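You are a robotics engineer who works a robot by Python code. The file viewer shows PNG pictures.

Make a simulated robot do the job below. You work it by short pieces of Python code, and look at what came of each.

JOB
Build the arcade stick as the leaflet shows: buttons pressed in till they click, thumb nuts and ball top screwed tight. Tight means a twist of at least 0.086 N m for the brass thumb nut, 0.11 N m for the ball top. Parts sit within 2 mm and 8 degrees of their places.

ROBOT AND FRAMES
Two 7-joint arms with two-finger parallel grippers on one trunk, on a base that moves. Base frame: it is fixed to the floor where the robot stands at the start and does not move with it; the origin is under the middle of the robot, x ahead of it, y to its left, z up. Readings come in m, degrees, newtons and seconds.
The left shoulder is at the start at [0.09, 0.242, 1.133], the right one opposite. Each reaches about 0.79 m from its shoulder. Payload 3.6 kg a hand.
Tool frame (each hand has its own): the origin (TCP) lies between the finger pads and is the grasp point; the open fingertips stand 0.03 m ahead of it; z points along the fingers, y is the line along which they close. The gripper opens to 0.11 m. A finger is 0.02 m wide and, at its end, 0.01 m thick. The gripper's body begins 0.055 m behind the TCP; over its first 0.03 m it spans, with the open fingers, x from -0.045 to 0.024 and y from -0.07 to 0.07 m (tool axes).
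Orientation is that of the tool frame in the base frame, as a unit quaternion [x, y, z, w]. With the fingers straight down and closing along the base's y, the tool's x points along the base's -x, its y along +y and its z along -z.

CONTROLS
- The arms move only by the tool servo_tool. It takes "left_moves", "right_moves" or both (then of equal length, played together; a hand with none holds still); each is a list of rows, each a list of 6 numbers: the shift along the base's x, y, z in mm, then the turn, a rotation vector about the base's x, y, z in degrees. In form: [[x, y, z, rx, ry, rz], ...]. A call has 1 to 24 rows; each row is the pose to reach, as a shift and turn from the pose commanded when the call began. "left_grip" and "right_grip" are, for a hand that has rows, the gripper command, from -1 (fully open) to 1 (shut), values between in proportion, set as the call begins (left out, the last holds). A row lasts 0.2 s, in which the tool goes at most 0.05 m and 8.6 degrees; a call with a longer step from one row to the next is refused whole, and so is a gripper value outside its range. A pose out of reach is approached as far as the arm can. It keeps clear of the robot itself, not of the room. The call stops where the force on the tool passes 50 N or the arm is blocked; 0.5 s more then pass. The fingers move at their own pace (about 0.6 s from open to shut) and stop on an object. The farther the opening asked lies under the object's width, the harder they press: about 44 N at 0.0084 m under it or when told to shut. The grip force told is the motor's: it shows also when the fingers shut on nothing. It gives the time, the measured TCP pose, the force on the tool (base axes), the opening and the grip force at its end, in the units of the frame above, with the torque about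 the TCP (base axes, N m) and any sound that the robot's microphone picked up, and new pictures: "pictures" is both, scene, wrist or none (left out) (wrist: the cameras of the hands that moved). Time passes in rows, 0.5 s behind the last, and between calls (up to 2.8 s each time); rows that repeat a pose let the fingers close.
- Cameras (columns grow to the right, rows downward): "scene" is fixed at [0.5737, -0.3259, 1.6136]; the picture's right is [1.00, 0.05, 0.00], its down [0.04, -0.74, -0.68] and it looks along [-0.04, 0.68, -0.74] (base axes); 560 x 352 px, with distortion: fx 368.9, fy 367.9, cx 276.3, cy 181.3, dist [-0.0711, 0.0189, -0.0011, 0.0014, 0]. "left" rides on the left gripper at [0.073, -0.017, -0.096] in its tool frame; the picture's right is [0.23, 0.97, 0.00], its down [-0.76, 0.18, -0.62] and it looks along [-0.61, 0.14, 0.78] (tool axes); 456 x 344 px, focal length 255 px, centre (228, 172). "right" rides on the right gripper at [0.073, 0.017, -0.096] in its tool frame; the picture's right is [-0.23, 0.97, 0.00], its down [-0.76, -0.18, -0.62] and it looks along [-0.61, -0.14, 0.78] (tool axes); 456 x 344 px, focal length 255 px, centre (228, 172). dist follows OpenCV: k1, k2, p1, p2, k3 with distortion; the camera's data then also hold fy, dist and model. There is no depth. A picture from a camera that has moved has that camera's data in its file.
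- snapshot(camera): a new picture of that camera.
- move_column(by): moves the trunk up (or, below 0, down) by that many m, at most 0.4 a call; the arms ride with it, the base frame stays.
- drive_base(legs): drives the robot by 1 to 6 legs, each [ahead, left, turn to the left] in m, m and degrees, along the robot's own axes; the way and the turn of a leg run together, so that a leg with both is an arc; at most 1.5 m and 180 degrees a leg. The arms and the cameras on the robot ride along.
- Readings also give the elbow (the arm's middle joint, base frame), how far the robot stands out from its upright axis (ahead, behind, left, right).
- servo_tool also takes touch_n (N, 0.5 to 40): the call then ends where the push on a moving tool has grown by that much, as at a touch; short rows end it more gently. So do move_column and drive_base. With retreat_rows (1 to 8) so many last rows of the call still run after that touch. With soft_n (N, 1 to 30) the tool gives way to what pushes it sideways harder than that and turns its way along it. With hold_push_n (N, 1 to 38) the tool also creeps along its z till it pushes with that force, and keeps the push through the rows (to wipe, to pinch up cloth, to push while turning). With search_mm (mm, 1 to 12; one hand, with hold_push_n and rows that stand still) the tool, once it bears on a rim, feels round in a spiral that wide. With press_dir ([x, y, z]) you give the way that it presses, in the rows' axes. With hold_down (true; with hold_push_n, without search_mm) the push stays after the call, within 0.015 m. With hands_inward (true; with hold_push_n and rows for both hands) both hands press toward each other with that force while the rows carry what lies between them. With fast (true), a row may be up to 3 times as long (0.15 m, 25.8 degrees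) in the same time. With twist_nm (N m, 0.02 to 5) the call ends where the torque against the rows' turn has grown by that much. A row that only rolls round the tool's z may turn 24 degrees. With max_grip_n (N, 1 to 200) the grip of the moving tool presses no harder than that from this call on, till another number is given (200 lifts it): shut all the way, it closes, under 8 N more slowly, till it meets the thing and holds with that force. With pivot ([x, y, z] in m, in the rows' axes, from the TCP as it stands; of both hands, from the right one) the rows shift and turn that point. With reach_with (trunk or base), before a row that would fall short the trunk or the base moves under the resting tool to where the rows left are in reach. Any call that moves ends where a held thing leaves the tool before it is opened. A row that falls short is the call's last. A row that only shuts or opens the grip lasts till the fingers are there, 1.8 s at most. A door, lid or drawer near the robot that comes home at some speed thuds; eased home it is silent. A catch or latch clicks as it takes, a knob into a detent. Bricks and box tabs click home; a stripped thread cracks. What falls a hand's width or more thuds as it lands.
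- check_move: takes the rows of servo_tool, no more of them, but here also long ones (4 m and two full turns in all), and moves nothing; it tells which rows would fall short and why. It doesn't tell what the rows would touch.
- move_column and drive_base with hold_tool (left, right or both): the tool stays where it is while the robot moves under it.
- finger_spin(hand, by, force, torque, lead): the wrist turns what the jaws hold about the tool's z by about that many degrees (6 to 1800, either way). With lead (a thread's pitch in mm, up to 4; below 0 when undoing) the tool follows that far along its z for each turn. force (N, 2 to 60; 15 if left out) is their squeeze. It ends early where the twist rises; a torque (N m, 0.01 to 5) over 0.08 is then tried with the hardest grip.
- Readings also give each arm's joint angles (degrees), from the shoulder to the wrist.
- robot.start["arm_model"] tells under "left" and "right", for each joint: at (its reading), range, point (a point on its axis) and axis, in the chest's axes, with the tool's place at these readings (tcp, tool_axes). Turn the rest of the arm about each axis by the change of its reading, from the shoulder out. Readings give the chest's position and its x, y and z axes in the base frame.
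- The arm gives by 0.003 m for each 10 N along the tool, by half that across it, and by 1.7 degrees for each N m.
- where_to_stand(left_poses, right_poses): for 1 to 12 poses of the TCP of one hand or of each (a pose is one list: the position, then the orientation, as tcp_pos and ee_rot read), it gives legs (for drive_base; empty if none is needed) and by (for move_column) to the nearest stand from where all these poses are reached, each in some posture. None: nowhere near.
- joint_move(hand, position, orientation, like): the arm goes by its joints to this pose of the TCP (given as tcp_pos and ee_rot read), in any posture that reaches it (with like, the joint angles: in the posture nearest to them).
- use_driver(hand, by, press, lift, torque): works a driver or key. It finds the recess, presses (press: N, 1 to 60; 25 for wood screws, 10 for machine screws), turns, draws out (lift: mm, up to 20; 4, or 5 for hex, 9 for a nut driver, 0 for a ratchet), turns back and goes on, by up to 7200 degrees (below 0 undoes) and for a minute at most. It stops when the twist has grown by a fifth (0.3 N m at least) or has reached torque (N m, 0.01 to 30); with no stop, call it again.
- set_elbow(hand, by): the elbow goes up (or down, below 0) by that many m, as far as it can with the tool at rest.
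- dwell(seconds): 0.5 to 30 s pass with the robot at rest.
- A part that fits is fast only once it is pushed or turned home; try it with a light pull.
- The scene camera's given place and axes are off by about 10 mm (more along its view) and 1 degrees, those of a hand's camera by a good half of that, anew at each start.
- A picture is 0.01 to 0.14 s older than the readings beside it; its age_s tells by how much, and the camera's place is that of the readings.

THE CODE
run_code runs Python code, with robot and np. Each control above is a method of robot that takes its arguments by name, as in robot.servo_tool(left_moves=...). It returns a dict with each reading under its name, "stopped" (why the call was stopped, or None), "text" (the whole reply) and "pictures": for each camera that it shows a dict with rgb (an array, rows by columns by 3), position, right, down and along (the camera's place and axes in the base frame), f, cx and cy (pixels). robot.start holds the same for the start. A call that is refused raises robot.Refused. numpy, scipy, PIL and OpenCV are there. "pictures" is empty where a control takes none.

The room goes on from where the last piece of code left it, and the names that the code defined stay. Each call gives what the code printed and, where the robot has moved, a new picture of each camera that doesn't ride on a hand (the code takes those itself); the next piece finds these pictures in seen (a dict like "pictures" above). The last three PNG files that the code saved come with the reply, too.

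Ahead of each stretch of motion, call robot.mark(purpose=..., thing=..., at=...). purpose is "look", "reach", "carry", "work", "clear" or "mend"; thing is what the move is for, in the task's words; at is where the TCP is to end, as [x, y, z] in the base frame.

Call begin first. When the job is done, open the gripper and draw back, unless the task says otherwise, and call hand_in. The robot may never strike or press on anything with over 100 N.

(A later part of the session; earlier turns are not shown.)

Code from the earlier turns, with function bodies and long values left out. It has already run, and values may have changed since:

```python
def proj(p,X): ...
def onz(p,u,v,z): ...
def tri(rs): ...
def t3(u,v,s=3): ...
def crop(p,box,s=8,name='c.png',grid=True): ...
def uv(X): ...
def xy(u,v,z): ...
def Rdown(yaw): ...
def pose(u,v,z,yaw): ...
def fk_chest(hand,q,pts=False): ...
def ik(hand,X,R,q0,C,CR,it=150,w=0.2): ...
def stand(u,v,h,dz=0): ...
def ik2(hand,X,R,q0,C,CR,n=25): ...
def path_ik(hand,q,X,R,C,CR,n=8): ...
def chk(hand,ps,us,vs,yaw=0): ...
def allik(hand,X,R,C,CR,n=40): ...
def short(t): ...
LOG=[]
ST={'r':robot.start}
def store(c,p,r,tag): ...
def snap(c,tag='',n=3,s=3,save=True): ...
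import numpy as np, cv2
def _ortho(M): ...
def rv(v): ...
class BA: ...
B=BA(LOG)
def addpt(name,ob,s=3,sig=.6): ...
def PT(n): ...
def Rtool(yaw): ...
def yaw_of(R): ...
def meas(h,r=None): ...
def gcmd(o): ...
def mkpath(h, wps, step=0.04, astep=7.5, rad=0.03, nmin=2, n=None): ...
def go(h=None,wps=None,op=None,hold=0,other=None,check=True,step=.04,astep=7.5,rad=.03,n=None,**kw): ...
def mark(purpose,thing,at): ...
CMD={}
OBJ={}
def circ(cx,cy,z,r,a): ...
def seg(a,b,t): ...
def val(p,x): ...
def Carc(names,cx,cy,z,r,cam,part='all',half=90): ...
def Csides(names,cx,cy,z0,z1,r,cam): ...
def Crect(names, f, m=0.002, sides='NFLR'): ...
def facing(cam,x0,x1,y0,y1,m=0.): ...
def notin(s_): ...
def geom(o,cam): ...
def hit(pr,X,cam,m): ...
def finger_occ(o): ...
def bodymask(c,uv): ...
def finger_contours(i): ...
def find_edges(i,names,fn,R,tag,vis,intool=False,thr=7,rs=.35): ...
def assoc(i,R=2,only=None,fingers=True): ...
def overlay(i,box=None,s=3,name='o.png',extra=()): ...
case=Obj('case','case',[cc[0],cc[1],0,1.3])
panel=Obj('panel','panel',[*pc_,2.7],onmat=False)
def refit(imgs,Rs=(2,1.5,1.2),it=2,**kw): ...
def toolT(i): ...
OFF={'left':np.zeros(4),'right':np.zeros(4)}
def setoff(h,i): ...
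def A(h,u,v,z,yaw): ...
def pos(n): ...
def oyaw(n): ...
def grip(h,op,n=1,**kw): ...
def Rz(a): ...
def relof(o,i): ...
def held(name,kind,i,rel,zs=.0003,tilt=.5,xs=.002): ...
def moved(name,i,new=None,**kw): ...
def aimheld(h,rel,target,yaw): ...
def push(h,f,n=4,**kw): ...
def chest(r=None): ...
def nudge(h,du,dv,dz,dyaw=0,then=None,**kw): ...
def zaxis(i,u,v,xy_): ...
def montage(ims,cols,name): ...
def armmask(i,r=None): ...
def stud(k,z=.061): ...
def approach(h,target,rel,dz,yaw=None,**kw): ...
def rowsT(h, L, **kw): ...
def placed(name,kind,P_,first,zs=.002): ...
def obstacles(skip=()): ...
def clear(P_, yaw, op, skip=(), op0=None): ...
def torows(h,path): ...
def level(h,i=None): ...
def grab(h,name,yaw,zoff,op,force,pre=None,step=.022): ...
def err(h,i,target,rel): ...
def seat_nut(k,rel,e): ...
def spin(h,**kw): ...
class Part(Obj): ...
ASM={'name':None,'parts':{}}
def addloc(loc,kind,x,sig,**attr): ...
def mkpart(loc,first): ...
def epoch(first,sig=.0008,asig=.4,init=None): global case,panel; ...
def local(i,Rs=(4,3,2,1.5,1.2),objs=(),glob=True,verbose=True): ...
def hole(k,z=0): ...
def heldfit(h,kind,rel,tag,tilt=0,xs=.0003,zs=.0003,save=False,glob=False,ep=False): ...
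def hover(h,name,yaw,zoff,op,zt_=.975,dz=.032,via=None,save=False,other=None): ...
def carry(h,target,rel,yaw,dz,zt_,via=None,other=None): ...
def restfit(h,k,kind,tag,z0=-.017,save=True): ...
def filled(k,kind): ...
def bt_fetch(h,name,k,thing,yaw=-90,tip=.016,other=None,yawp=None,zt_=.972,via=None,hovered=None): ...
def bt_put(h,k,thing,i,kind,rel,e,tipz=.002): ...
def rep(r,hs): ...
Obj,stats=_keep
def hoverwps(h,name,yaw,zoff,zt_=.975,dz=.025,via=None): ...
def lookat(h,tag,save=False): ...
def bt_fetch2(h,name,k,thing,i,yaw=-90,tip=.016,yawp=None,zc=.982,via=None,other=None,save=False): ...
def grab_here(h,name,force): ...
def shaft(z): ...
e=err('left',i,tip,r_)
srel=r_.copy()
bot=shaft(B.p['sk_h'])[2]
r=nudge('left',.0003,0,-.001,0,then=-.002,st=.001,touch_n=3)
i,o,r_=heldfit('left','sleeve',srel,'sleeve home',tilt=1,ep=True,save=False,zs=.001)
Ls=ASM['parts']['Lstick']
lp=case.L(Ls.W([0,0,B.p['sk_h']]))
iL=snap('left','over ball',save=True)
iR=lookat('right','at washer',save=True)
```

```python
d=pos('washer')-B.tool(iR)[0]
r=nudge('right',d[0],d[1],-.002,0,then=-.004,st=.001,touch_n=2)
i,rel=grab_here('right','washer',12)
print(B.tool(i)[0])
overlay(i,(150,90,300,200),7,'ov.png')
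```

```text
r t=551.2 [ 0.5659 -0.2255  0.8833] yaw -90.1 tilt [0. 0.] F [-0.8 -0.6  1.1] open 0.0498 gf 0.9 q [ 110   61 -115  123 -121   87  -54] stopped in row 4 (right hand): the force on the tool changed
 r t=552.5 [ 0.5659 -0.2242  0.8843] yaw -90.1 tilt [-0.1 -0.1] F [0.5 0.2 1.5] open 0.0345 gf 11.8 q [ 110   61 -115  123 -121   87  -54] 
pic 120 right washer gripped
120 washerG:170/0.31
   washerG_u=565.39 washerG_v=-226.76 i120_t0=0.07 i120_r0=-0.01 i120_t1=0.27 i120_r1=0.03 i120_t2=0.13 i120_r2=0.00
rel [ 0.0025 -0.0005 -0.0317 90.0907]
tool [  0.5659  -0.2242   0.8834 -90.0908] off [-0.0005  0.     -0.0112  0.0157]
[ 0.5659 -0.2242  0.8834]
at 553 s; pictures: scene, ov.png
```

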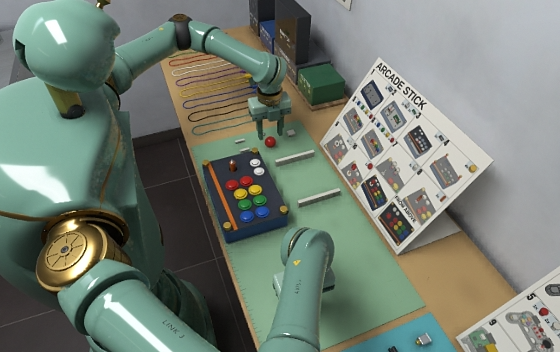

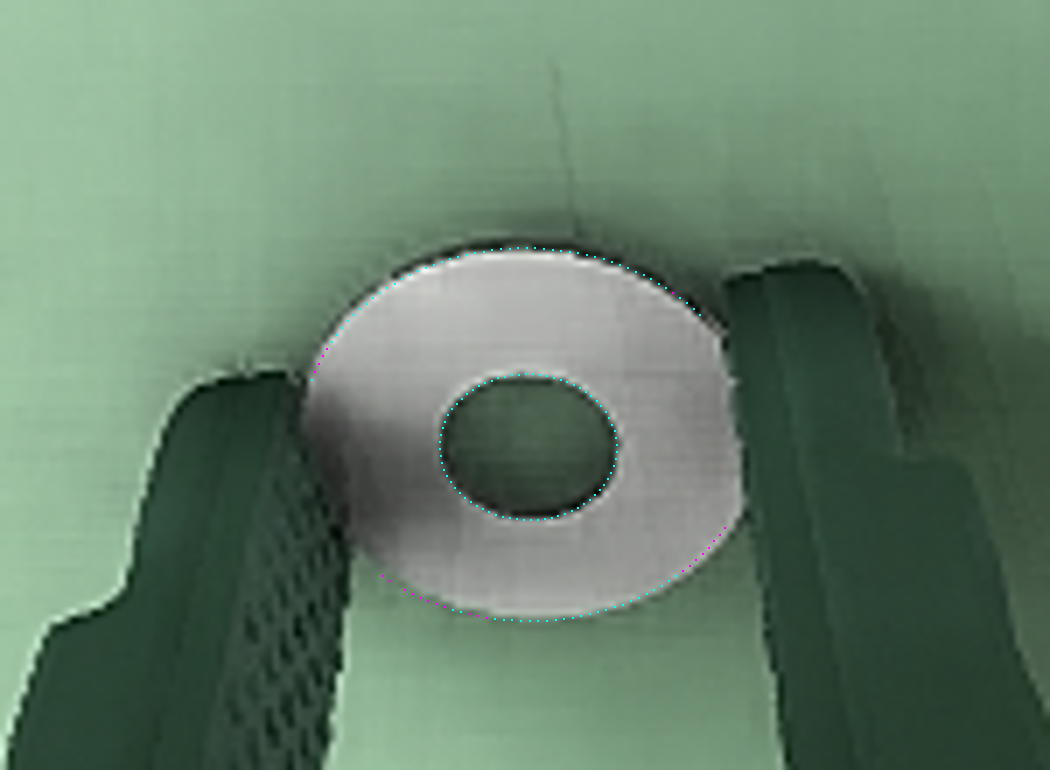

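```python
i2=snap('right','washer held check',save=True)
o=held('waT','washer',i2,np.array([0,0,-.031,0]),tilt=8,xs=.003,zs=.003);OBJ['washerG'].last=i2-1
local(i2,objs=['waT'],glob=False,Rs=(4,3,2,1.5,1.2,1.2));print(relof(o,i2))
overlay(i2,(150,90,300,200),7,'ov.png')
print(ST['r']['text'][:900])
```

```text
pic 121 right washer held check
121 waT:171/0.07
   i121_t0=-0.00 i121_r0=-0.00 i121_t1=0.01 i121_r1=0.00 i121_t2=-0.01 i121_r2=-0.00 waT_u=565.83 waT_v=-225.75 waT_z=853.47 waT_r0=1.54 waT_r1=-3.64
(array([ 0.0012,  0.    , -0.0298,  0.0515]), array([ 1.5753, -3.7237]))
time_s: 552.5
left_tcp_pos: [0.5076, 0.5024, 0.9224]
left_ee_rot: [0.559, 0.829, 0.002, 0.0]
left_contact_force: [-0.3, -0.9, 1.0]
left_mean force: [-0.18, 0.12, 0.01]
left_moment: [0.02, -0.04, 0.0]
left_opening: 0.0483
left_gripper_force: 0.0
left_joint angles: [101.3, 46.0, -95.8, 102.0, 120.5, -101.8, -2.3]
left_elbow: [0.2492, 0.6371, 1.1406]
right_tcp_pos: [0.6087, 0.0041, 0.8843]
right_ee_rot: [0.56, 0.829, -0.001, 0.0]
right_contact_force: [0.4, 0.4, 1.5]
right_mean force: [-0.1, -0.22, 0.58]
right_moment: [0.0, -0.03, 0.0]
right_opening: 0.0345
right_gripper_force: 11.8
right_joint angles: [110.1, 61.2, -114.9, 122.6, -120.9, 87.4, -54.3]
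right_elbow: [0.5455, -0.2653, 1.1585]
right joints allow a turn about the tool's z of: [260.0, -120.0]
trunk travel left (down, up): [-0.259, 0.504]
robot x, y, heading: [0.1211, 0.1037, 21.8]
stands out: [0.566, 0.297, 0.514, 0.574]
chest pos
at 553 s; pictures: right_121.png, ov.png
```

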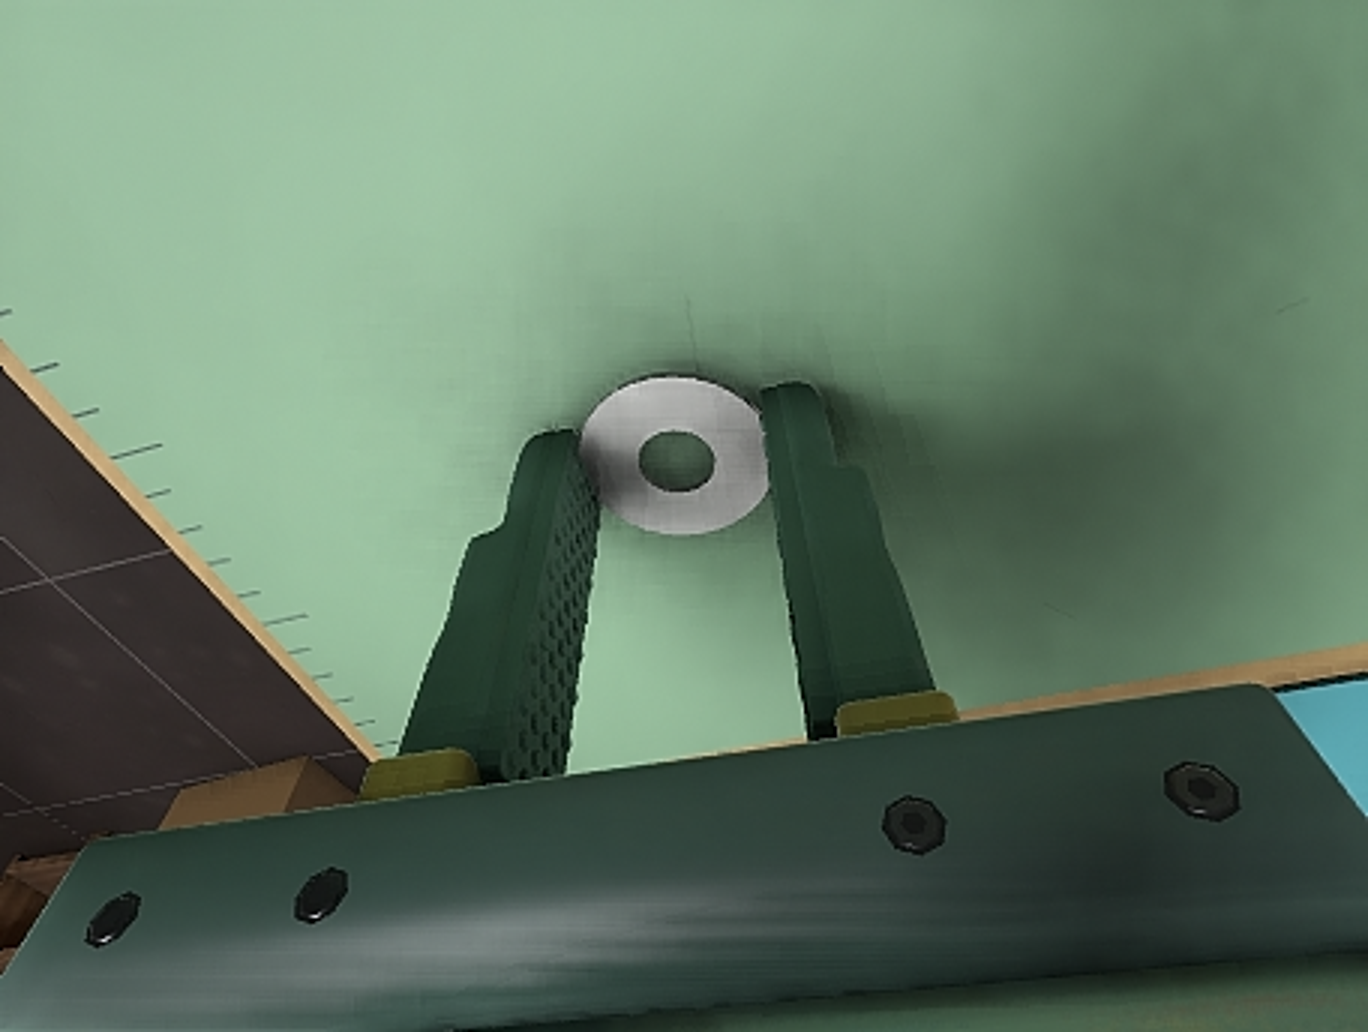

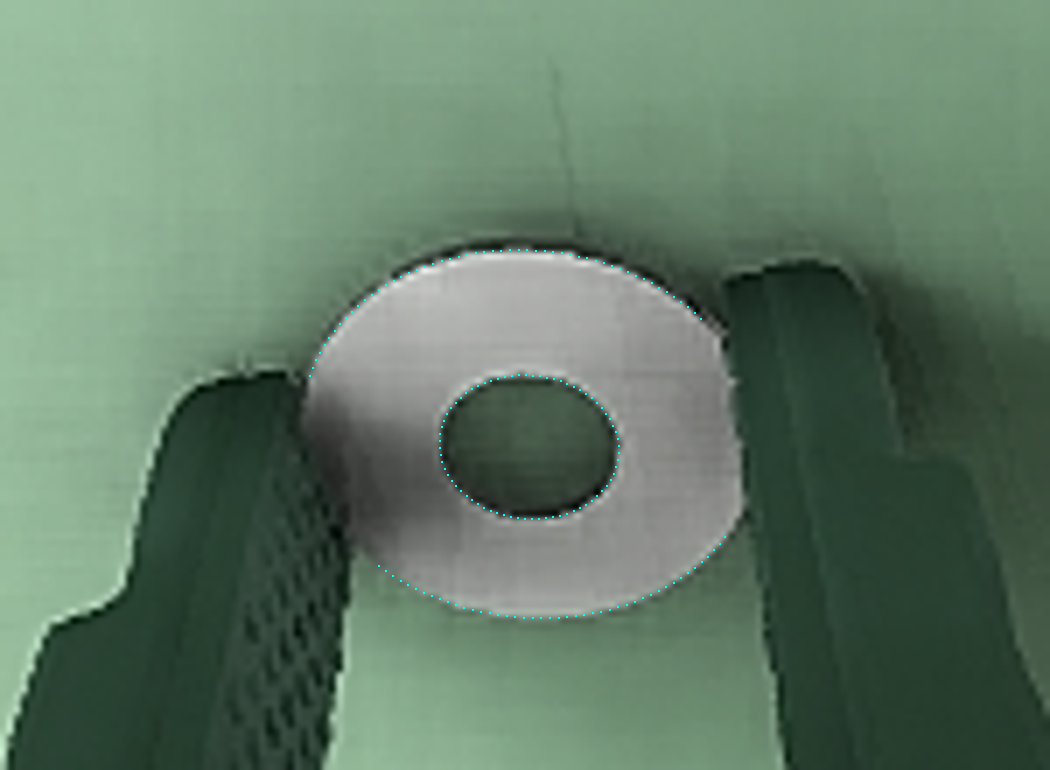

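```python
wrel=np.array([.0012,0,-.0298,0])
mark('carry','dust washer',hole('st',.031))
go('right',[CMD['right']+[0,0,.012,0]],step=.008)
i,o,r_=heldfit('right','washer',wrel,'washer lifted',tilt=8,xs=.003,zs=.003,save=False)
overlay(i,(150,90,300,200),7,'ov.png')
```

```text
r t=553.5 [ 0.5658 -0.2239  0.895 ] yaw -90.1 tilt [-0.1 -0.1] F [ 0.4 -0.5 -0.7] open 0.0347 gf 11.3 q [ 112   62 -114  123 -120   89  -55] 
pic 122 right washer lifted
122 washerH122:173/0.10
rel [ 0.0012  0.     -0.0297] [ 1.5434 -3.8916]
tool [  0.566   -0.2245   0.8947 -90.0878] off [-0.0004 -0.0003 -0.0119  0.0187]
at 554 s; pictures: scene, ov.png
```

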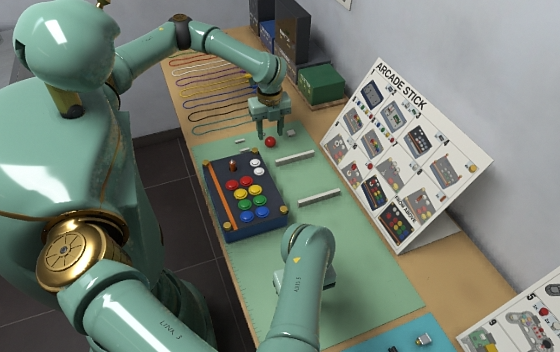

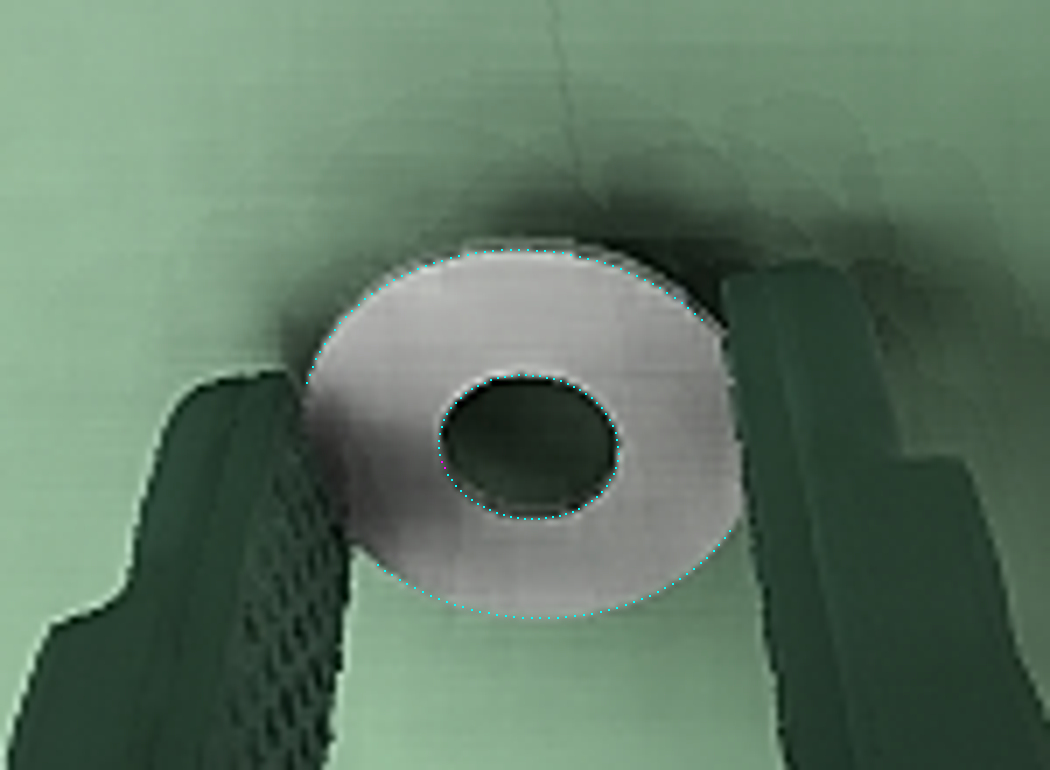

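```python
wrel=np.array([.0012,0,-.0297,0]);tip=shaft(B.p['sk_h2'])
level('left',iL)
tg=aimheld('right',wrel,tip,-90);c=CMD['right'].copy();z=.988-OFF['right'][2]
go('right',[(c[0],c[1]+.01,z,c[3]),(tg[0],tg[1],z,tg[3]),tg+[0,0,.004,0]],rad=.03,step=.03,other=('left',[A('left',*(pos('ball')+[0,0,.038]),-90)],.048))
i,o,r_=heldfit('right','washer',wrel,'washer over shaft',tilt=8,xs=.001,zs=.001,ep=True,save=True)
tip=shaft(B.p['sk_h2']);e=err('right',i,tip,r_);print(tip,o.T()[0])
overlay(i,(150,60,300,200),7,'ov.png')
```

```text
levelling by [-0.13  0.17  0.  ]
 r t=557.5 [0.5193 0.1621 0.9753] yaw -90.1 tilt [-0.2 -0.1] F [-0.1 -0.1  0.2] open 0.0347 gf 11.4 q [ 114   -7  -96   94 -108   98  -21] 
 l t=557.5 [0.6581 0.2744 0.8901] yaw -90.0 tilt [0.2 0.1] F [-0.3  0.7  0.1] open 0.0483 gf 0.1 q [ 98  46 -96 102 116 -99  -3] 
pic 123 right washer over shaft
123 Lpanel:375/0.16 Lstick:19/0.30 LnFL:110/0.20 LnNL:82/0.10 Lbr0:18/0.03 Lbr1:62/0.06 Lby1:74/0.17 Lbb1:3/0.24 Lbg1:57/0.17 Lbw1:83/0.13 Lbw0:114/0.17 Lsleeve:37/0.24 washerH123:170/0.09
   asm123_u=526.78 asm123_v=92.99 asm123_yaw=2.00 i123_t0=0.13 i123_r0=0.03 i123_t1=-0.77 i123_r1=-0.07 i123_t2=-0.98 i123_r2=0.00 washerH123_u=519.55 washerH123_v=161.03 washerH123_z=944.99 washerH123_r0=1.70 washerH123_r1=-3.92
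rel [ 0.001   0.0001 -0.0294] [ 1.8203 -4.0188]
tool [  0.5195   0.1621   0.9744 -90.0772] off [-0.0006 -0.0012 -0.0122 -0.0585]
err [ 0.0001  0.0016 -0.004 ]
[0.5196 0.1626 0.941 ] [0.5196 0.161  0.945 ]
at 558 s; pictures: scene, right_123.png, ov.png
```

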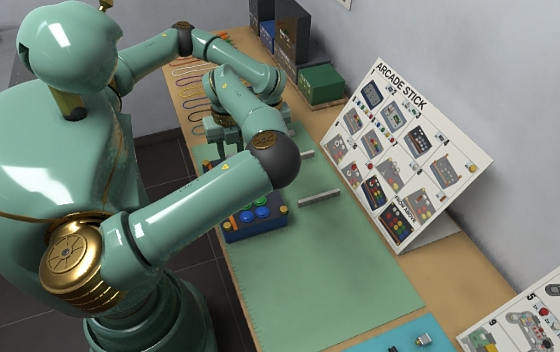

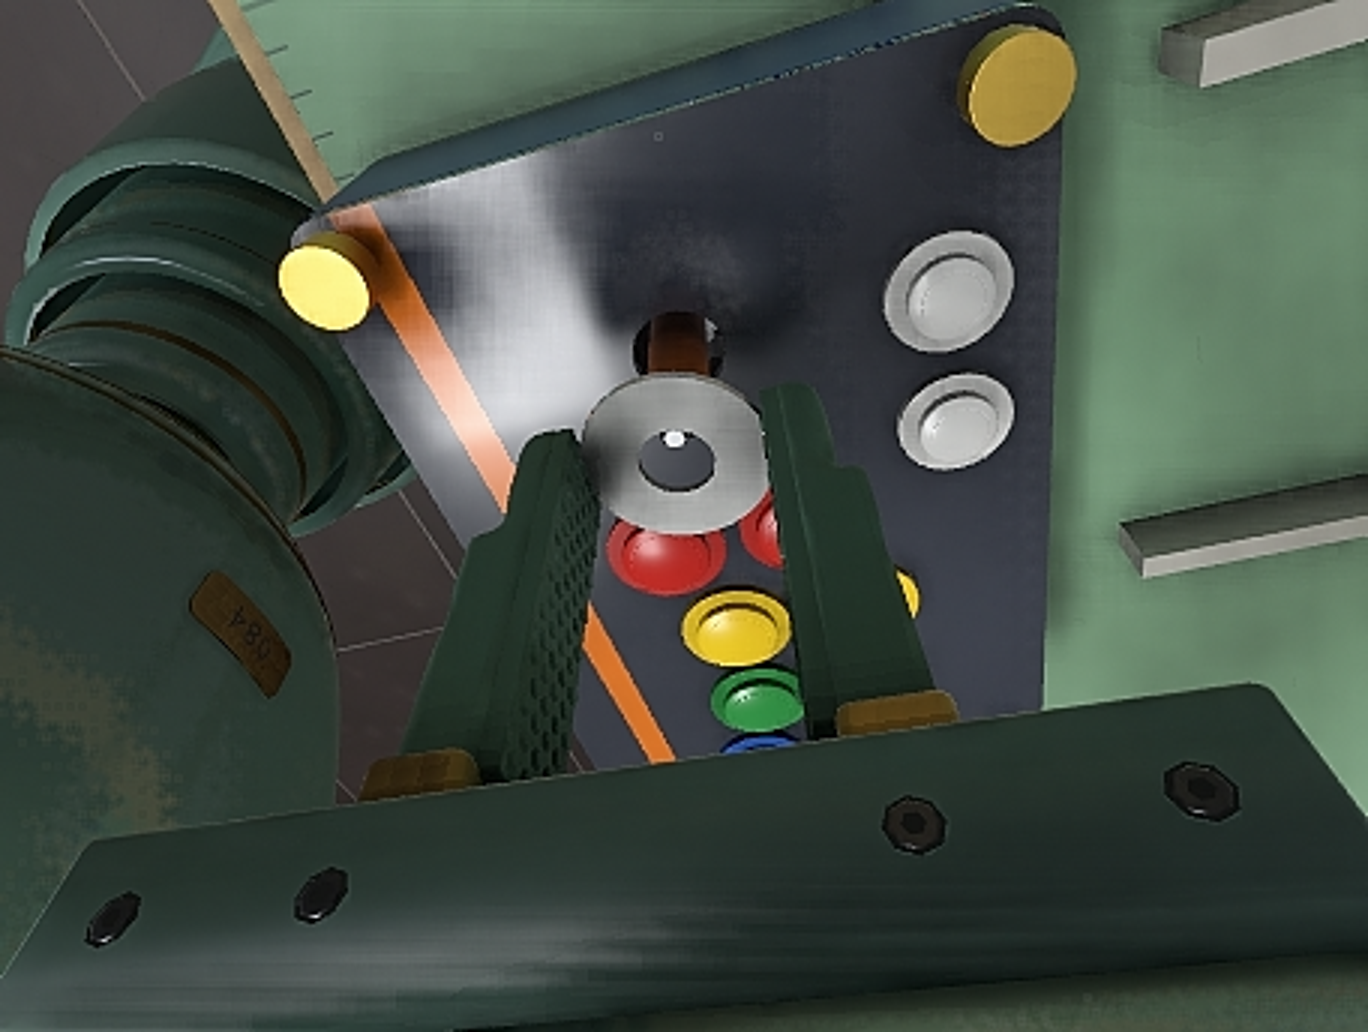

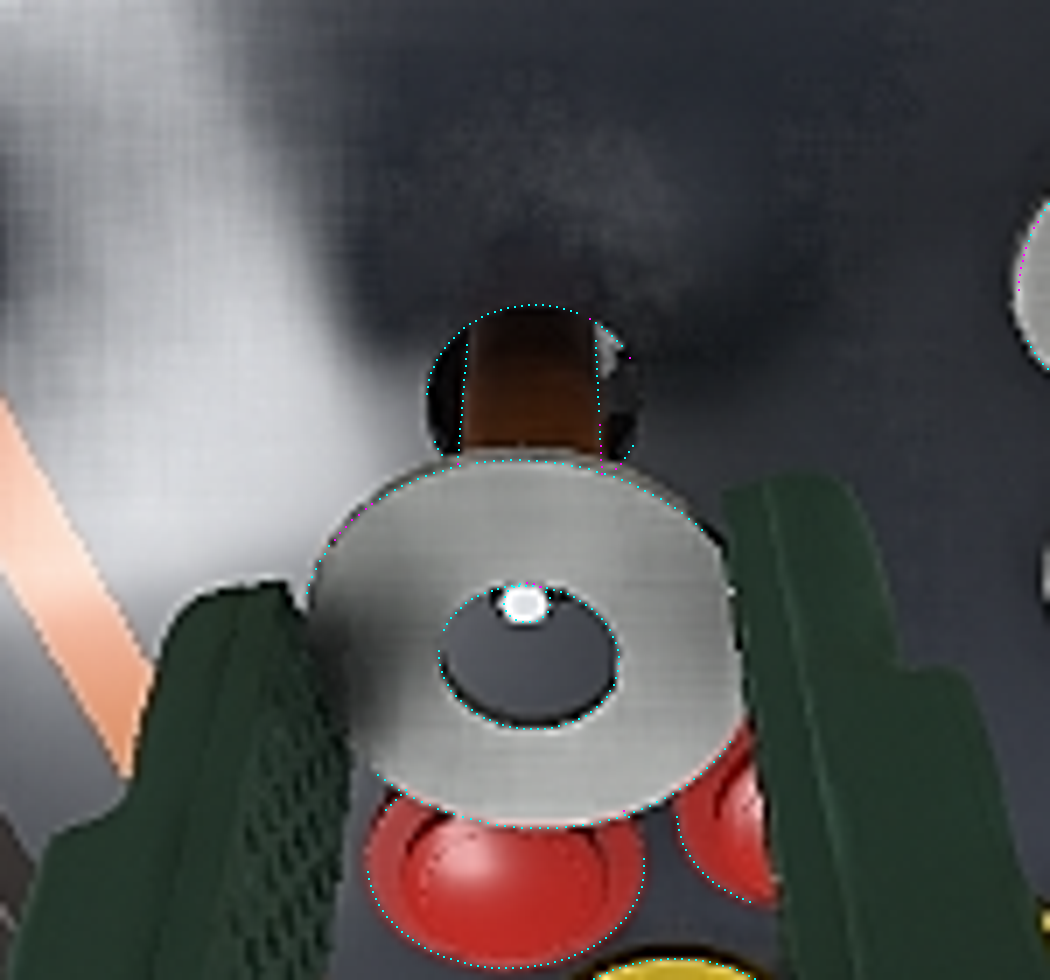

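```python
wrel=np.r_[r_[:3],0]
def sltop(): return ASM['parts']['Lsleeve'].W([0,0,B.p['sl_h']])
e=err('right',i,sltop()+[0,0,.003],wrel)
r=nudge('right',e[0],e[1],-.003,0,then=e[2]+.003,st=.004)
i,o,r_=heldfit('right','washer',wrel,'washer over sleeve',tilt=8,xs=.0006,zs=.0006,ep=True,save=False)
e=err('right',i,sltop(),r_)
overlay(i,(150,60,300,200),7,'ov.png')
```

```text
err [ 0.0001  0.0016 -0.0109]
 r t=558.4 [0.5203 0.1649 0.9642] yaw -90.1 tilt [-0.3 -0. ] F [-0.4 -0.4 -0.2] open 0.0347 gf 11.8 q [ 113   -7  -97   93 -108   97  -20] 
pic 124 right washer over sleeve
124 Lpanel:343/0.21 Lstick:30/0.21 LnFL:116/0.26 LnNL:89/0.12 Lbr0:30/0.08 Lbr1:98/0.14 Lby1:77/0.13 Lbg1:26/0.12 Lbw1:78/0.12 Lbw0:118/0.19 Lsleeve:33/0.39 washerH124:158/0.08
   asm124_u=526.85 asm124_v=93.20 asm124_yaw=1.95 i124_t0=-0.08 i124_r0=-0.00 i124_t1=-0.21 i124_r1=-0.01 i124_t2=0.25 i124_r2=0.00 washerH124_u=520.38 washerH124_v=163.13 washerH124_z=934.55 washerH124_r0=1.83 washerH124_r1=-3.74
rel [ 0.0009  0.0001 -0.0293] [ 1.8517 -3.891 ]
tool [  0.5204   0.1641   0.9639 -90.0787] off [ 0.0002 -0.0008 -0.0119 -0.0599]
err [-0.0006 -0.0003 -0.0035]
at 558 s; pictures: scene, ov.png
```

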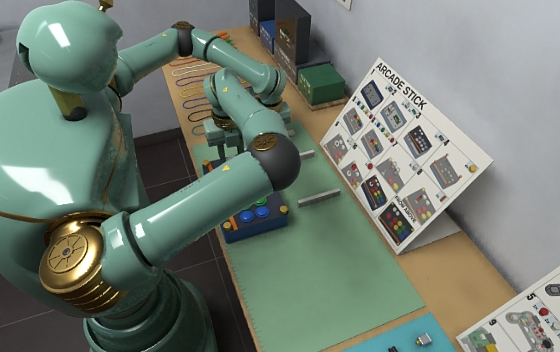

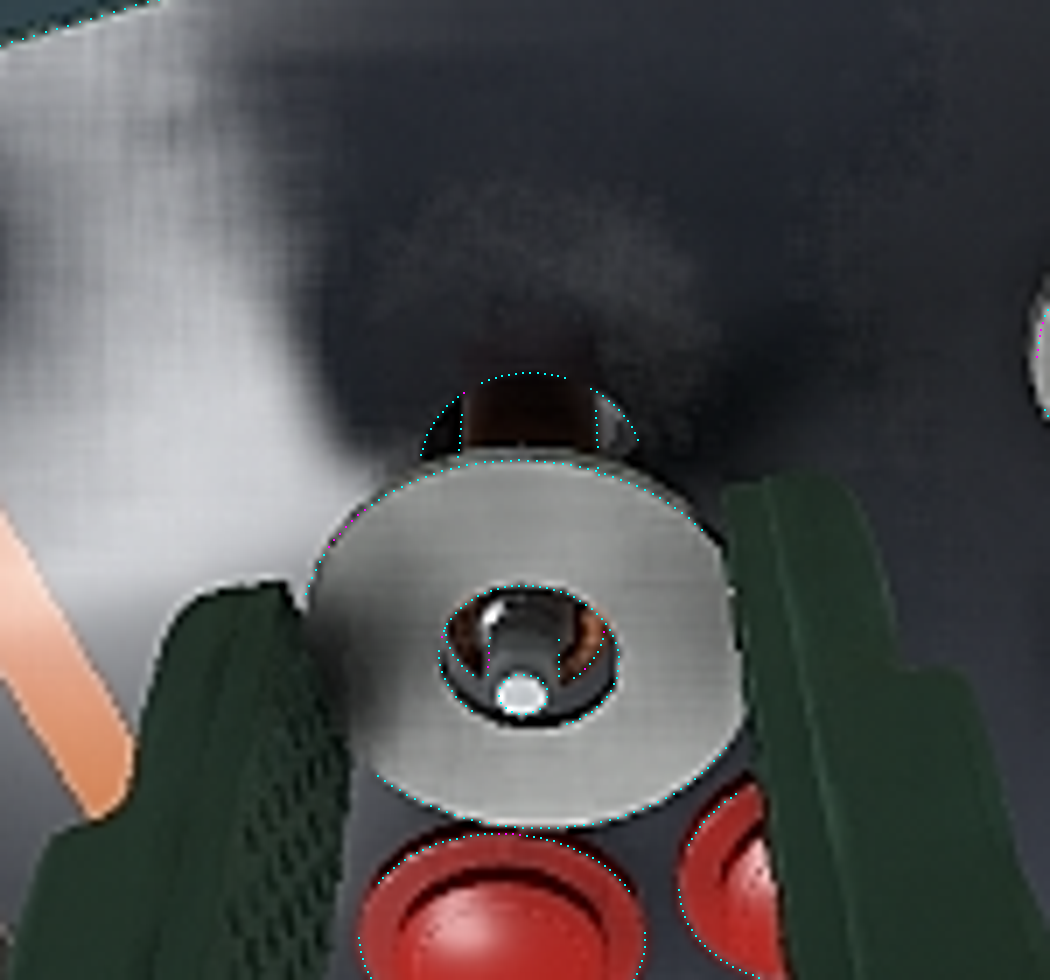

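```python
wrel=np.r_[r_[:3],0]
r=nudge('right',e[0],e[1],-.001,0,then=-.0245,st=.003,touch_n=2.5)
i,o,r_=heldfit('right','washer',wrel,'washer down',tilt=8,xs=.001,zs=.001,ep=True,save=False)
print('washer in panel frame',panel.L(o.T()[0]))
overlay(i,(150,60,300,200),7,'ov.png')
```

```text
r t=559.7 [0.5201 0.1645 0.9609] yaw -90.1 tilt [-0.  -0.2] F [-0.1  0.9  1.9] open 0.0347 gf 11.2 q [ 112   -8  -98   93 -108   97  -20] stopped in row 4 (right hand): the force on the tool changed
pic 125 right washer down
125 Lpanel:341/0.21 Lstick:31/0.21 LnFL:121/0.32 LnNL:95/0.11 Lbr0:26/0.06 Lbr1:101/0.10 Lby1:75/0.16 Lbg1:19/0.10 Lbw1:81/0.15 Lbw0:121/0.16 Lsleeve:32/0.40 washerH125:137/0.09
   asm125_u=526.73 asm125_v=93.34 asm125_yaw=1.95 i125_t0=0.12 i125_r0=0.03 i125_t1=-0.14 i125_r1=0.11 i125_t2=-0.33 i125_r2=0.00 washerH125_u=519.40 washerH125_v=163.57 washerH125_z=930.66 washerH125_r0=1.80 washerH125_r1=-3.93
rel [ 0.0008  0.0001 -0.0292] [ 1.8509 -4.0436]
tool [  0.5194   0.1644   0.9599 -90.1267] off [-0.0002 -0.0001 -0.0129 -0.1079]
washer in panel frame [-0.0056  0.0706  0.025 ]
at 560 s; pictures: scene, ov.png
```

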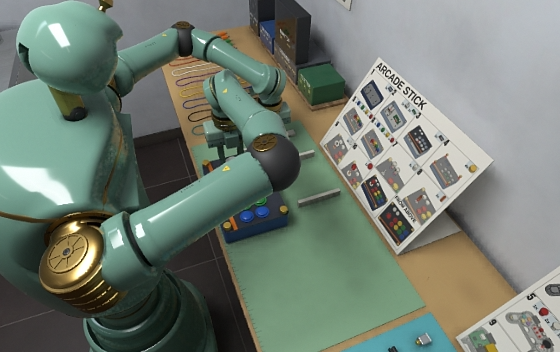

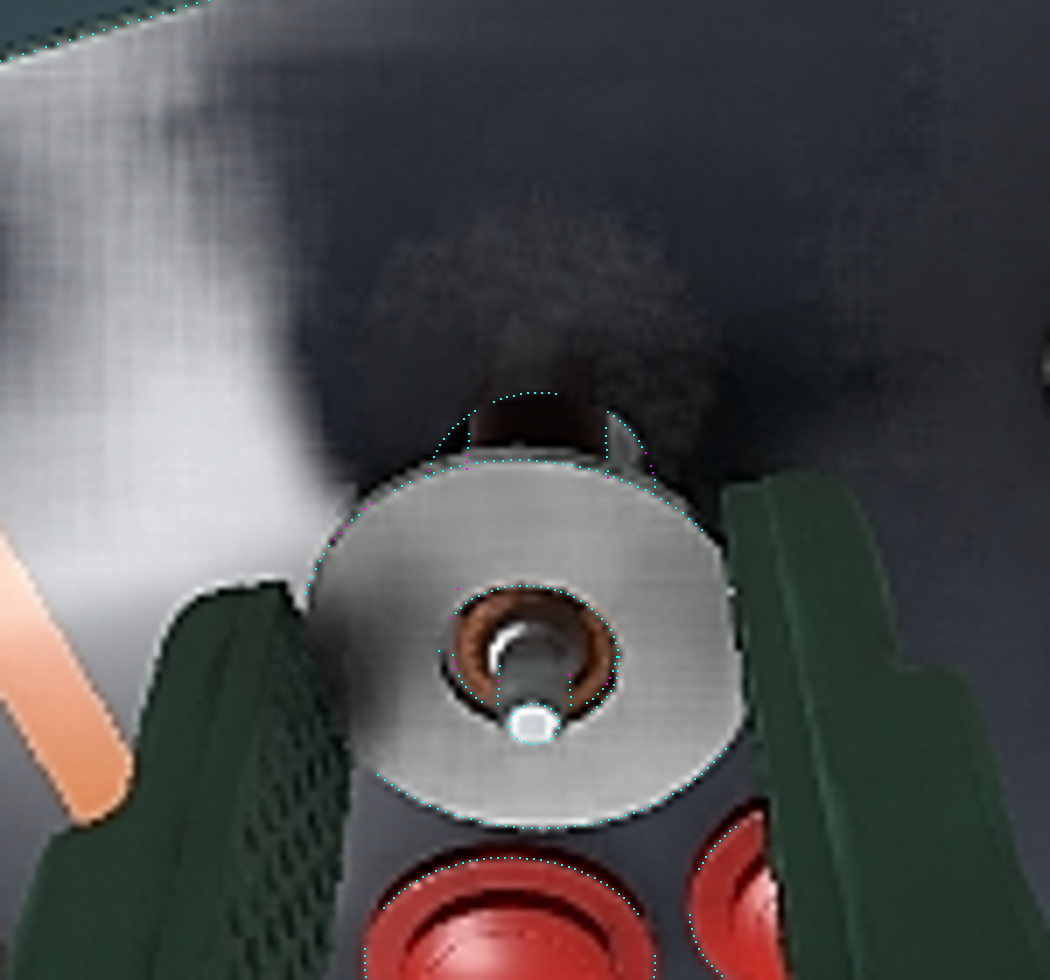

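```python
wrel=np.r_[r_[:3],0]
e=err('right',i,sltop(),wrel);print(CMD['right'],OFF['right'])
r=nudge('right',e[0]+.0002,e[1],.0002,0,then=-.0222,st=.002,touch_n=2.5)
i,o,r_=heldfit('right','washer',wrel,'washer down',tilt=8,xs=.001,zs=.001,ep=True,save=False)
print('washer in panel frame',panel.L(o.T()[0]))
overlay(i,(150,60,300,200),7,'ov.png')
```

```text
err [ 0.0002 -0.0006  0.0004]
[  0.5196   0.1645   0.9728 -90.0187] [-0.0002 -0.0001 -0.0129 -0.1079]
 r t=562.6 [0.518  0.163  0.9389] yaw -90.1 tilt [-0.3 -0. ] F [-0.4 -0.5  0.2] open 0.0347 gf 11.0 q [ 110   -8  -99   94 -110   95  -18] 
pic 126 right washer down
126 Lpanel:265/0.20 Lstick:38/0.19 LnFL:143/0.26 LnNL:111/0.13 Lbr0:28/0.11 Lbr1:108/0.15 Lby1:42/0.11 Lbw1:91/0.20 Lbw0:134/0.18 Lsleeve:53/0.22 washerH126:74/0.07
   asm126_u=526.66 asm126_v=93.41 asm126_yaw=1.93 i126_t0=0.07 i126_r0=-0.07 i126_t1=-0.07 i126_r1=0.02 i126_t2=0.06 i126_r2=0.00 washerH126_u=519.05 washerH126_v=162.70 washerH126_z=908.84 washerH126_r0=1.76 washerH126_r1=-3.85
rel [ 0.0009  0.0001 -0.0292] [ 1.8473 -3.9792]
tool [  0.519    0.1636   0.9381 -90.1509] off [-0.001  -0.0003 -0.0127 -0.1322]
washer in panel frame [-0.006   0.0696  0.0032]
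at 563 s; pictures: scene, ov.png
```

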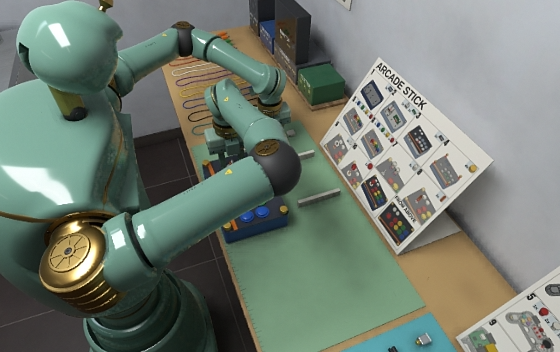

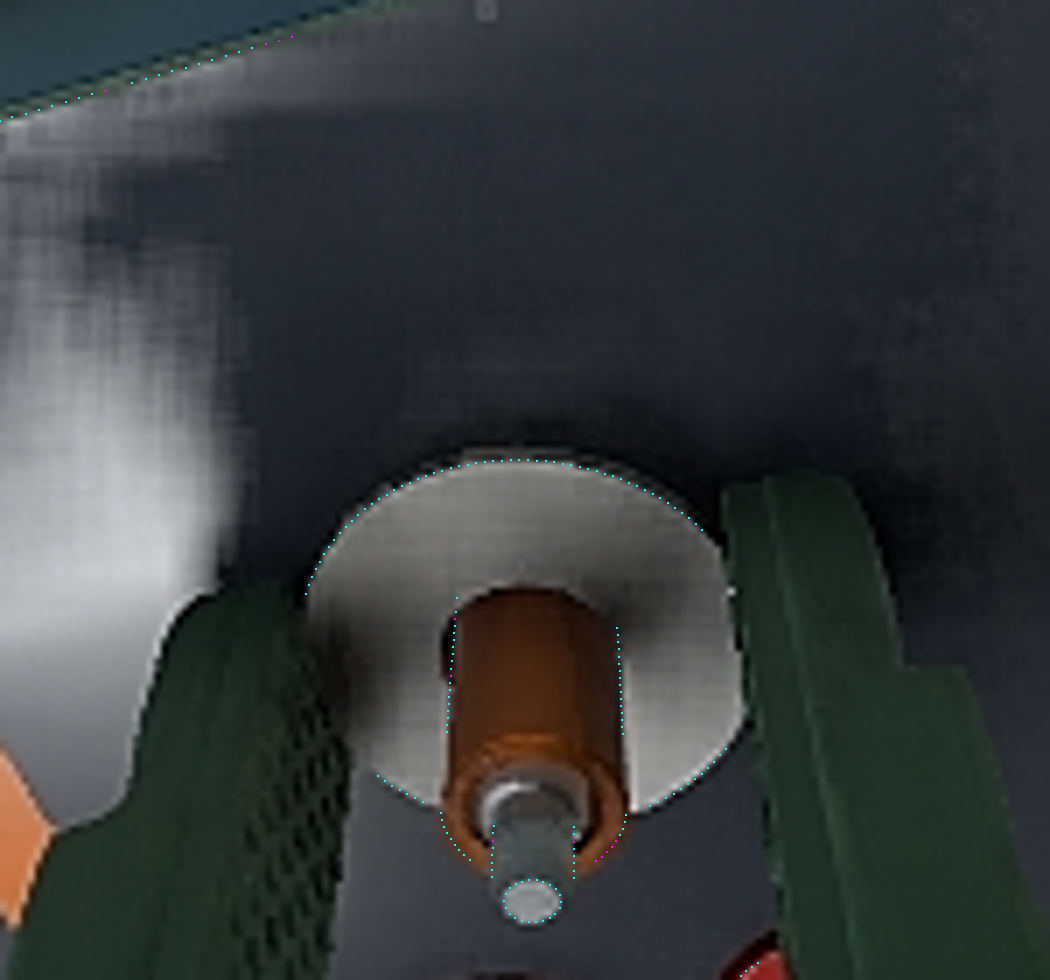

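```python
mark('clear','dust washer',[.56,-.16,1.0])
grip('right',.048,max_grip_n=200)
i=snap('right','washer released',save=False)
ep=epoch(i)
pc=hole('st');o=Obj('waR','washer',[pc[0]-.0005,pc[1],pc[2],0],imgs={i},onmat=False,sig=(.002,.002,.002,0),tilt=np.radians(4))
local(i,objs=['waR',ep],glob=False,Rs=(4,3,2,1.5,1.2));setoff('right',i);print('washer in panel frame',panel.L(o.T()[0]))
overlay(i,(150,60,300,200),7,'ov.png')
iL=snap('left','round ball',save=True);local(iL,objs=[],glob=False,Rs=(4,3,2,1.5,1.2));setoff('left',iL)
print('ball - tool',pos('ball')-B.tool(iL)[0])
overlay(iL,(150,60,300,200),7,'ov2.png')
```

```text
r t=563.2 [0.5185 0.1632 0.9384] yaw -90.1 tilt [-0.3 -0. ] F [-0.   0.2 -0.3] open 0.0474 gf 0.0 q [ 110   -8  -99   94 -110   95  -19] 
pic 127 right washer released
127 Lpanel:265/0.23 Lstick:36/0.19 LnFL:143/0.23 LnNL:110/0.11 Lbr0:63/0.11 Lby0:11/0.09 Lbr1:108/0.15 Lby1:48/0.14 Lbw1:55/0.14 Lbw0:123/0.25 Lsleeve:59/0.36 waR:124/0.06 finger:99/0.19
   asm127_u=526.43 asm127_v=93.47 asm127_yaw=1.94 waR_u=519.09 waR_v=162.65 waR_z=905.78 waR_r0=0.11 waR_r1=0.02 i127_t0=0.30 i127_r0=-0.11 i127_t1=0.02 i127_r1=0.02 i127_t2=0.03 i127_r2=0.00
tool [  0.5193   0.1638   0.9376 -90.1309] off [-0.0007 -0.0001 -0.0132 -0.1122]
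washer in panel frame [-0.0057  0.0695  0.0001]
pic 128 left round ball
128 ball:111/0.41 Lcase:63/0.28 finger:161/0.19
   i128_t0=1.39 i128_r0=-0.13 i128_t1=0.59 i128_r1=0.17 i128_t2=1.61 i128_r2=0.19
tool [  0.6589   0.2745   0.8916 -89.8155] off [ 0.0002  0.0008 -0.0033 -0.3214]
ball - tool [ 0.0005 -0.0003 -0.0398]
at 563 s; pictures: scene, ov.png, left_128.png, ov2.png
```

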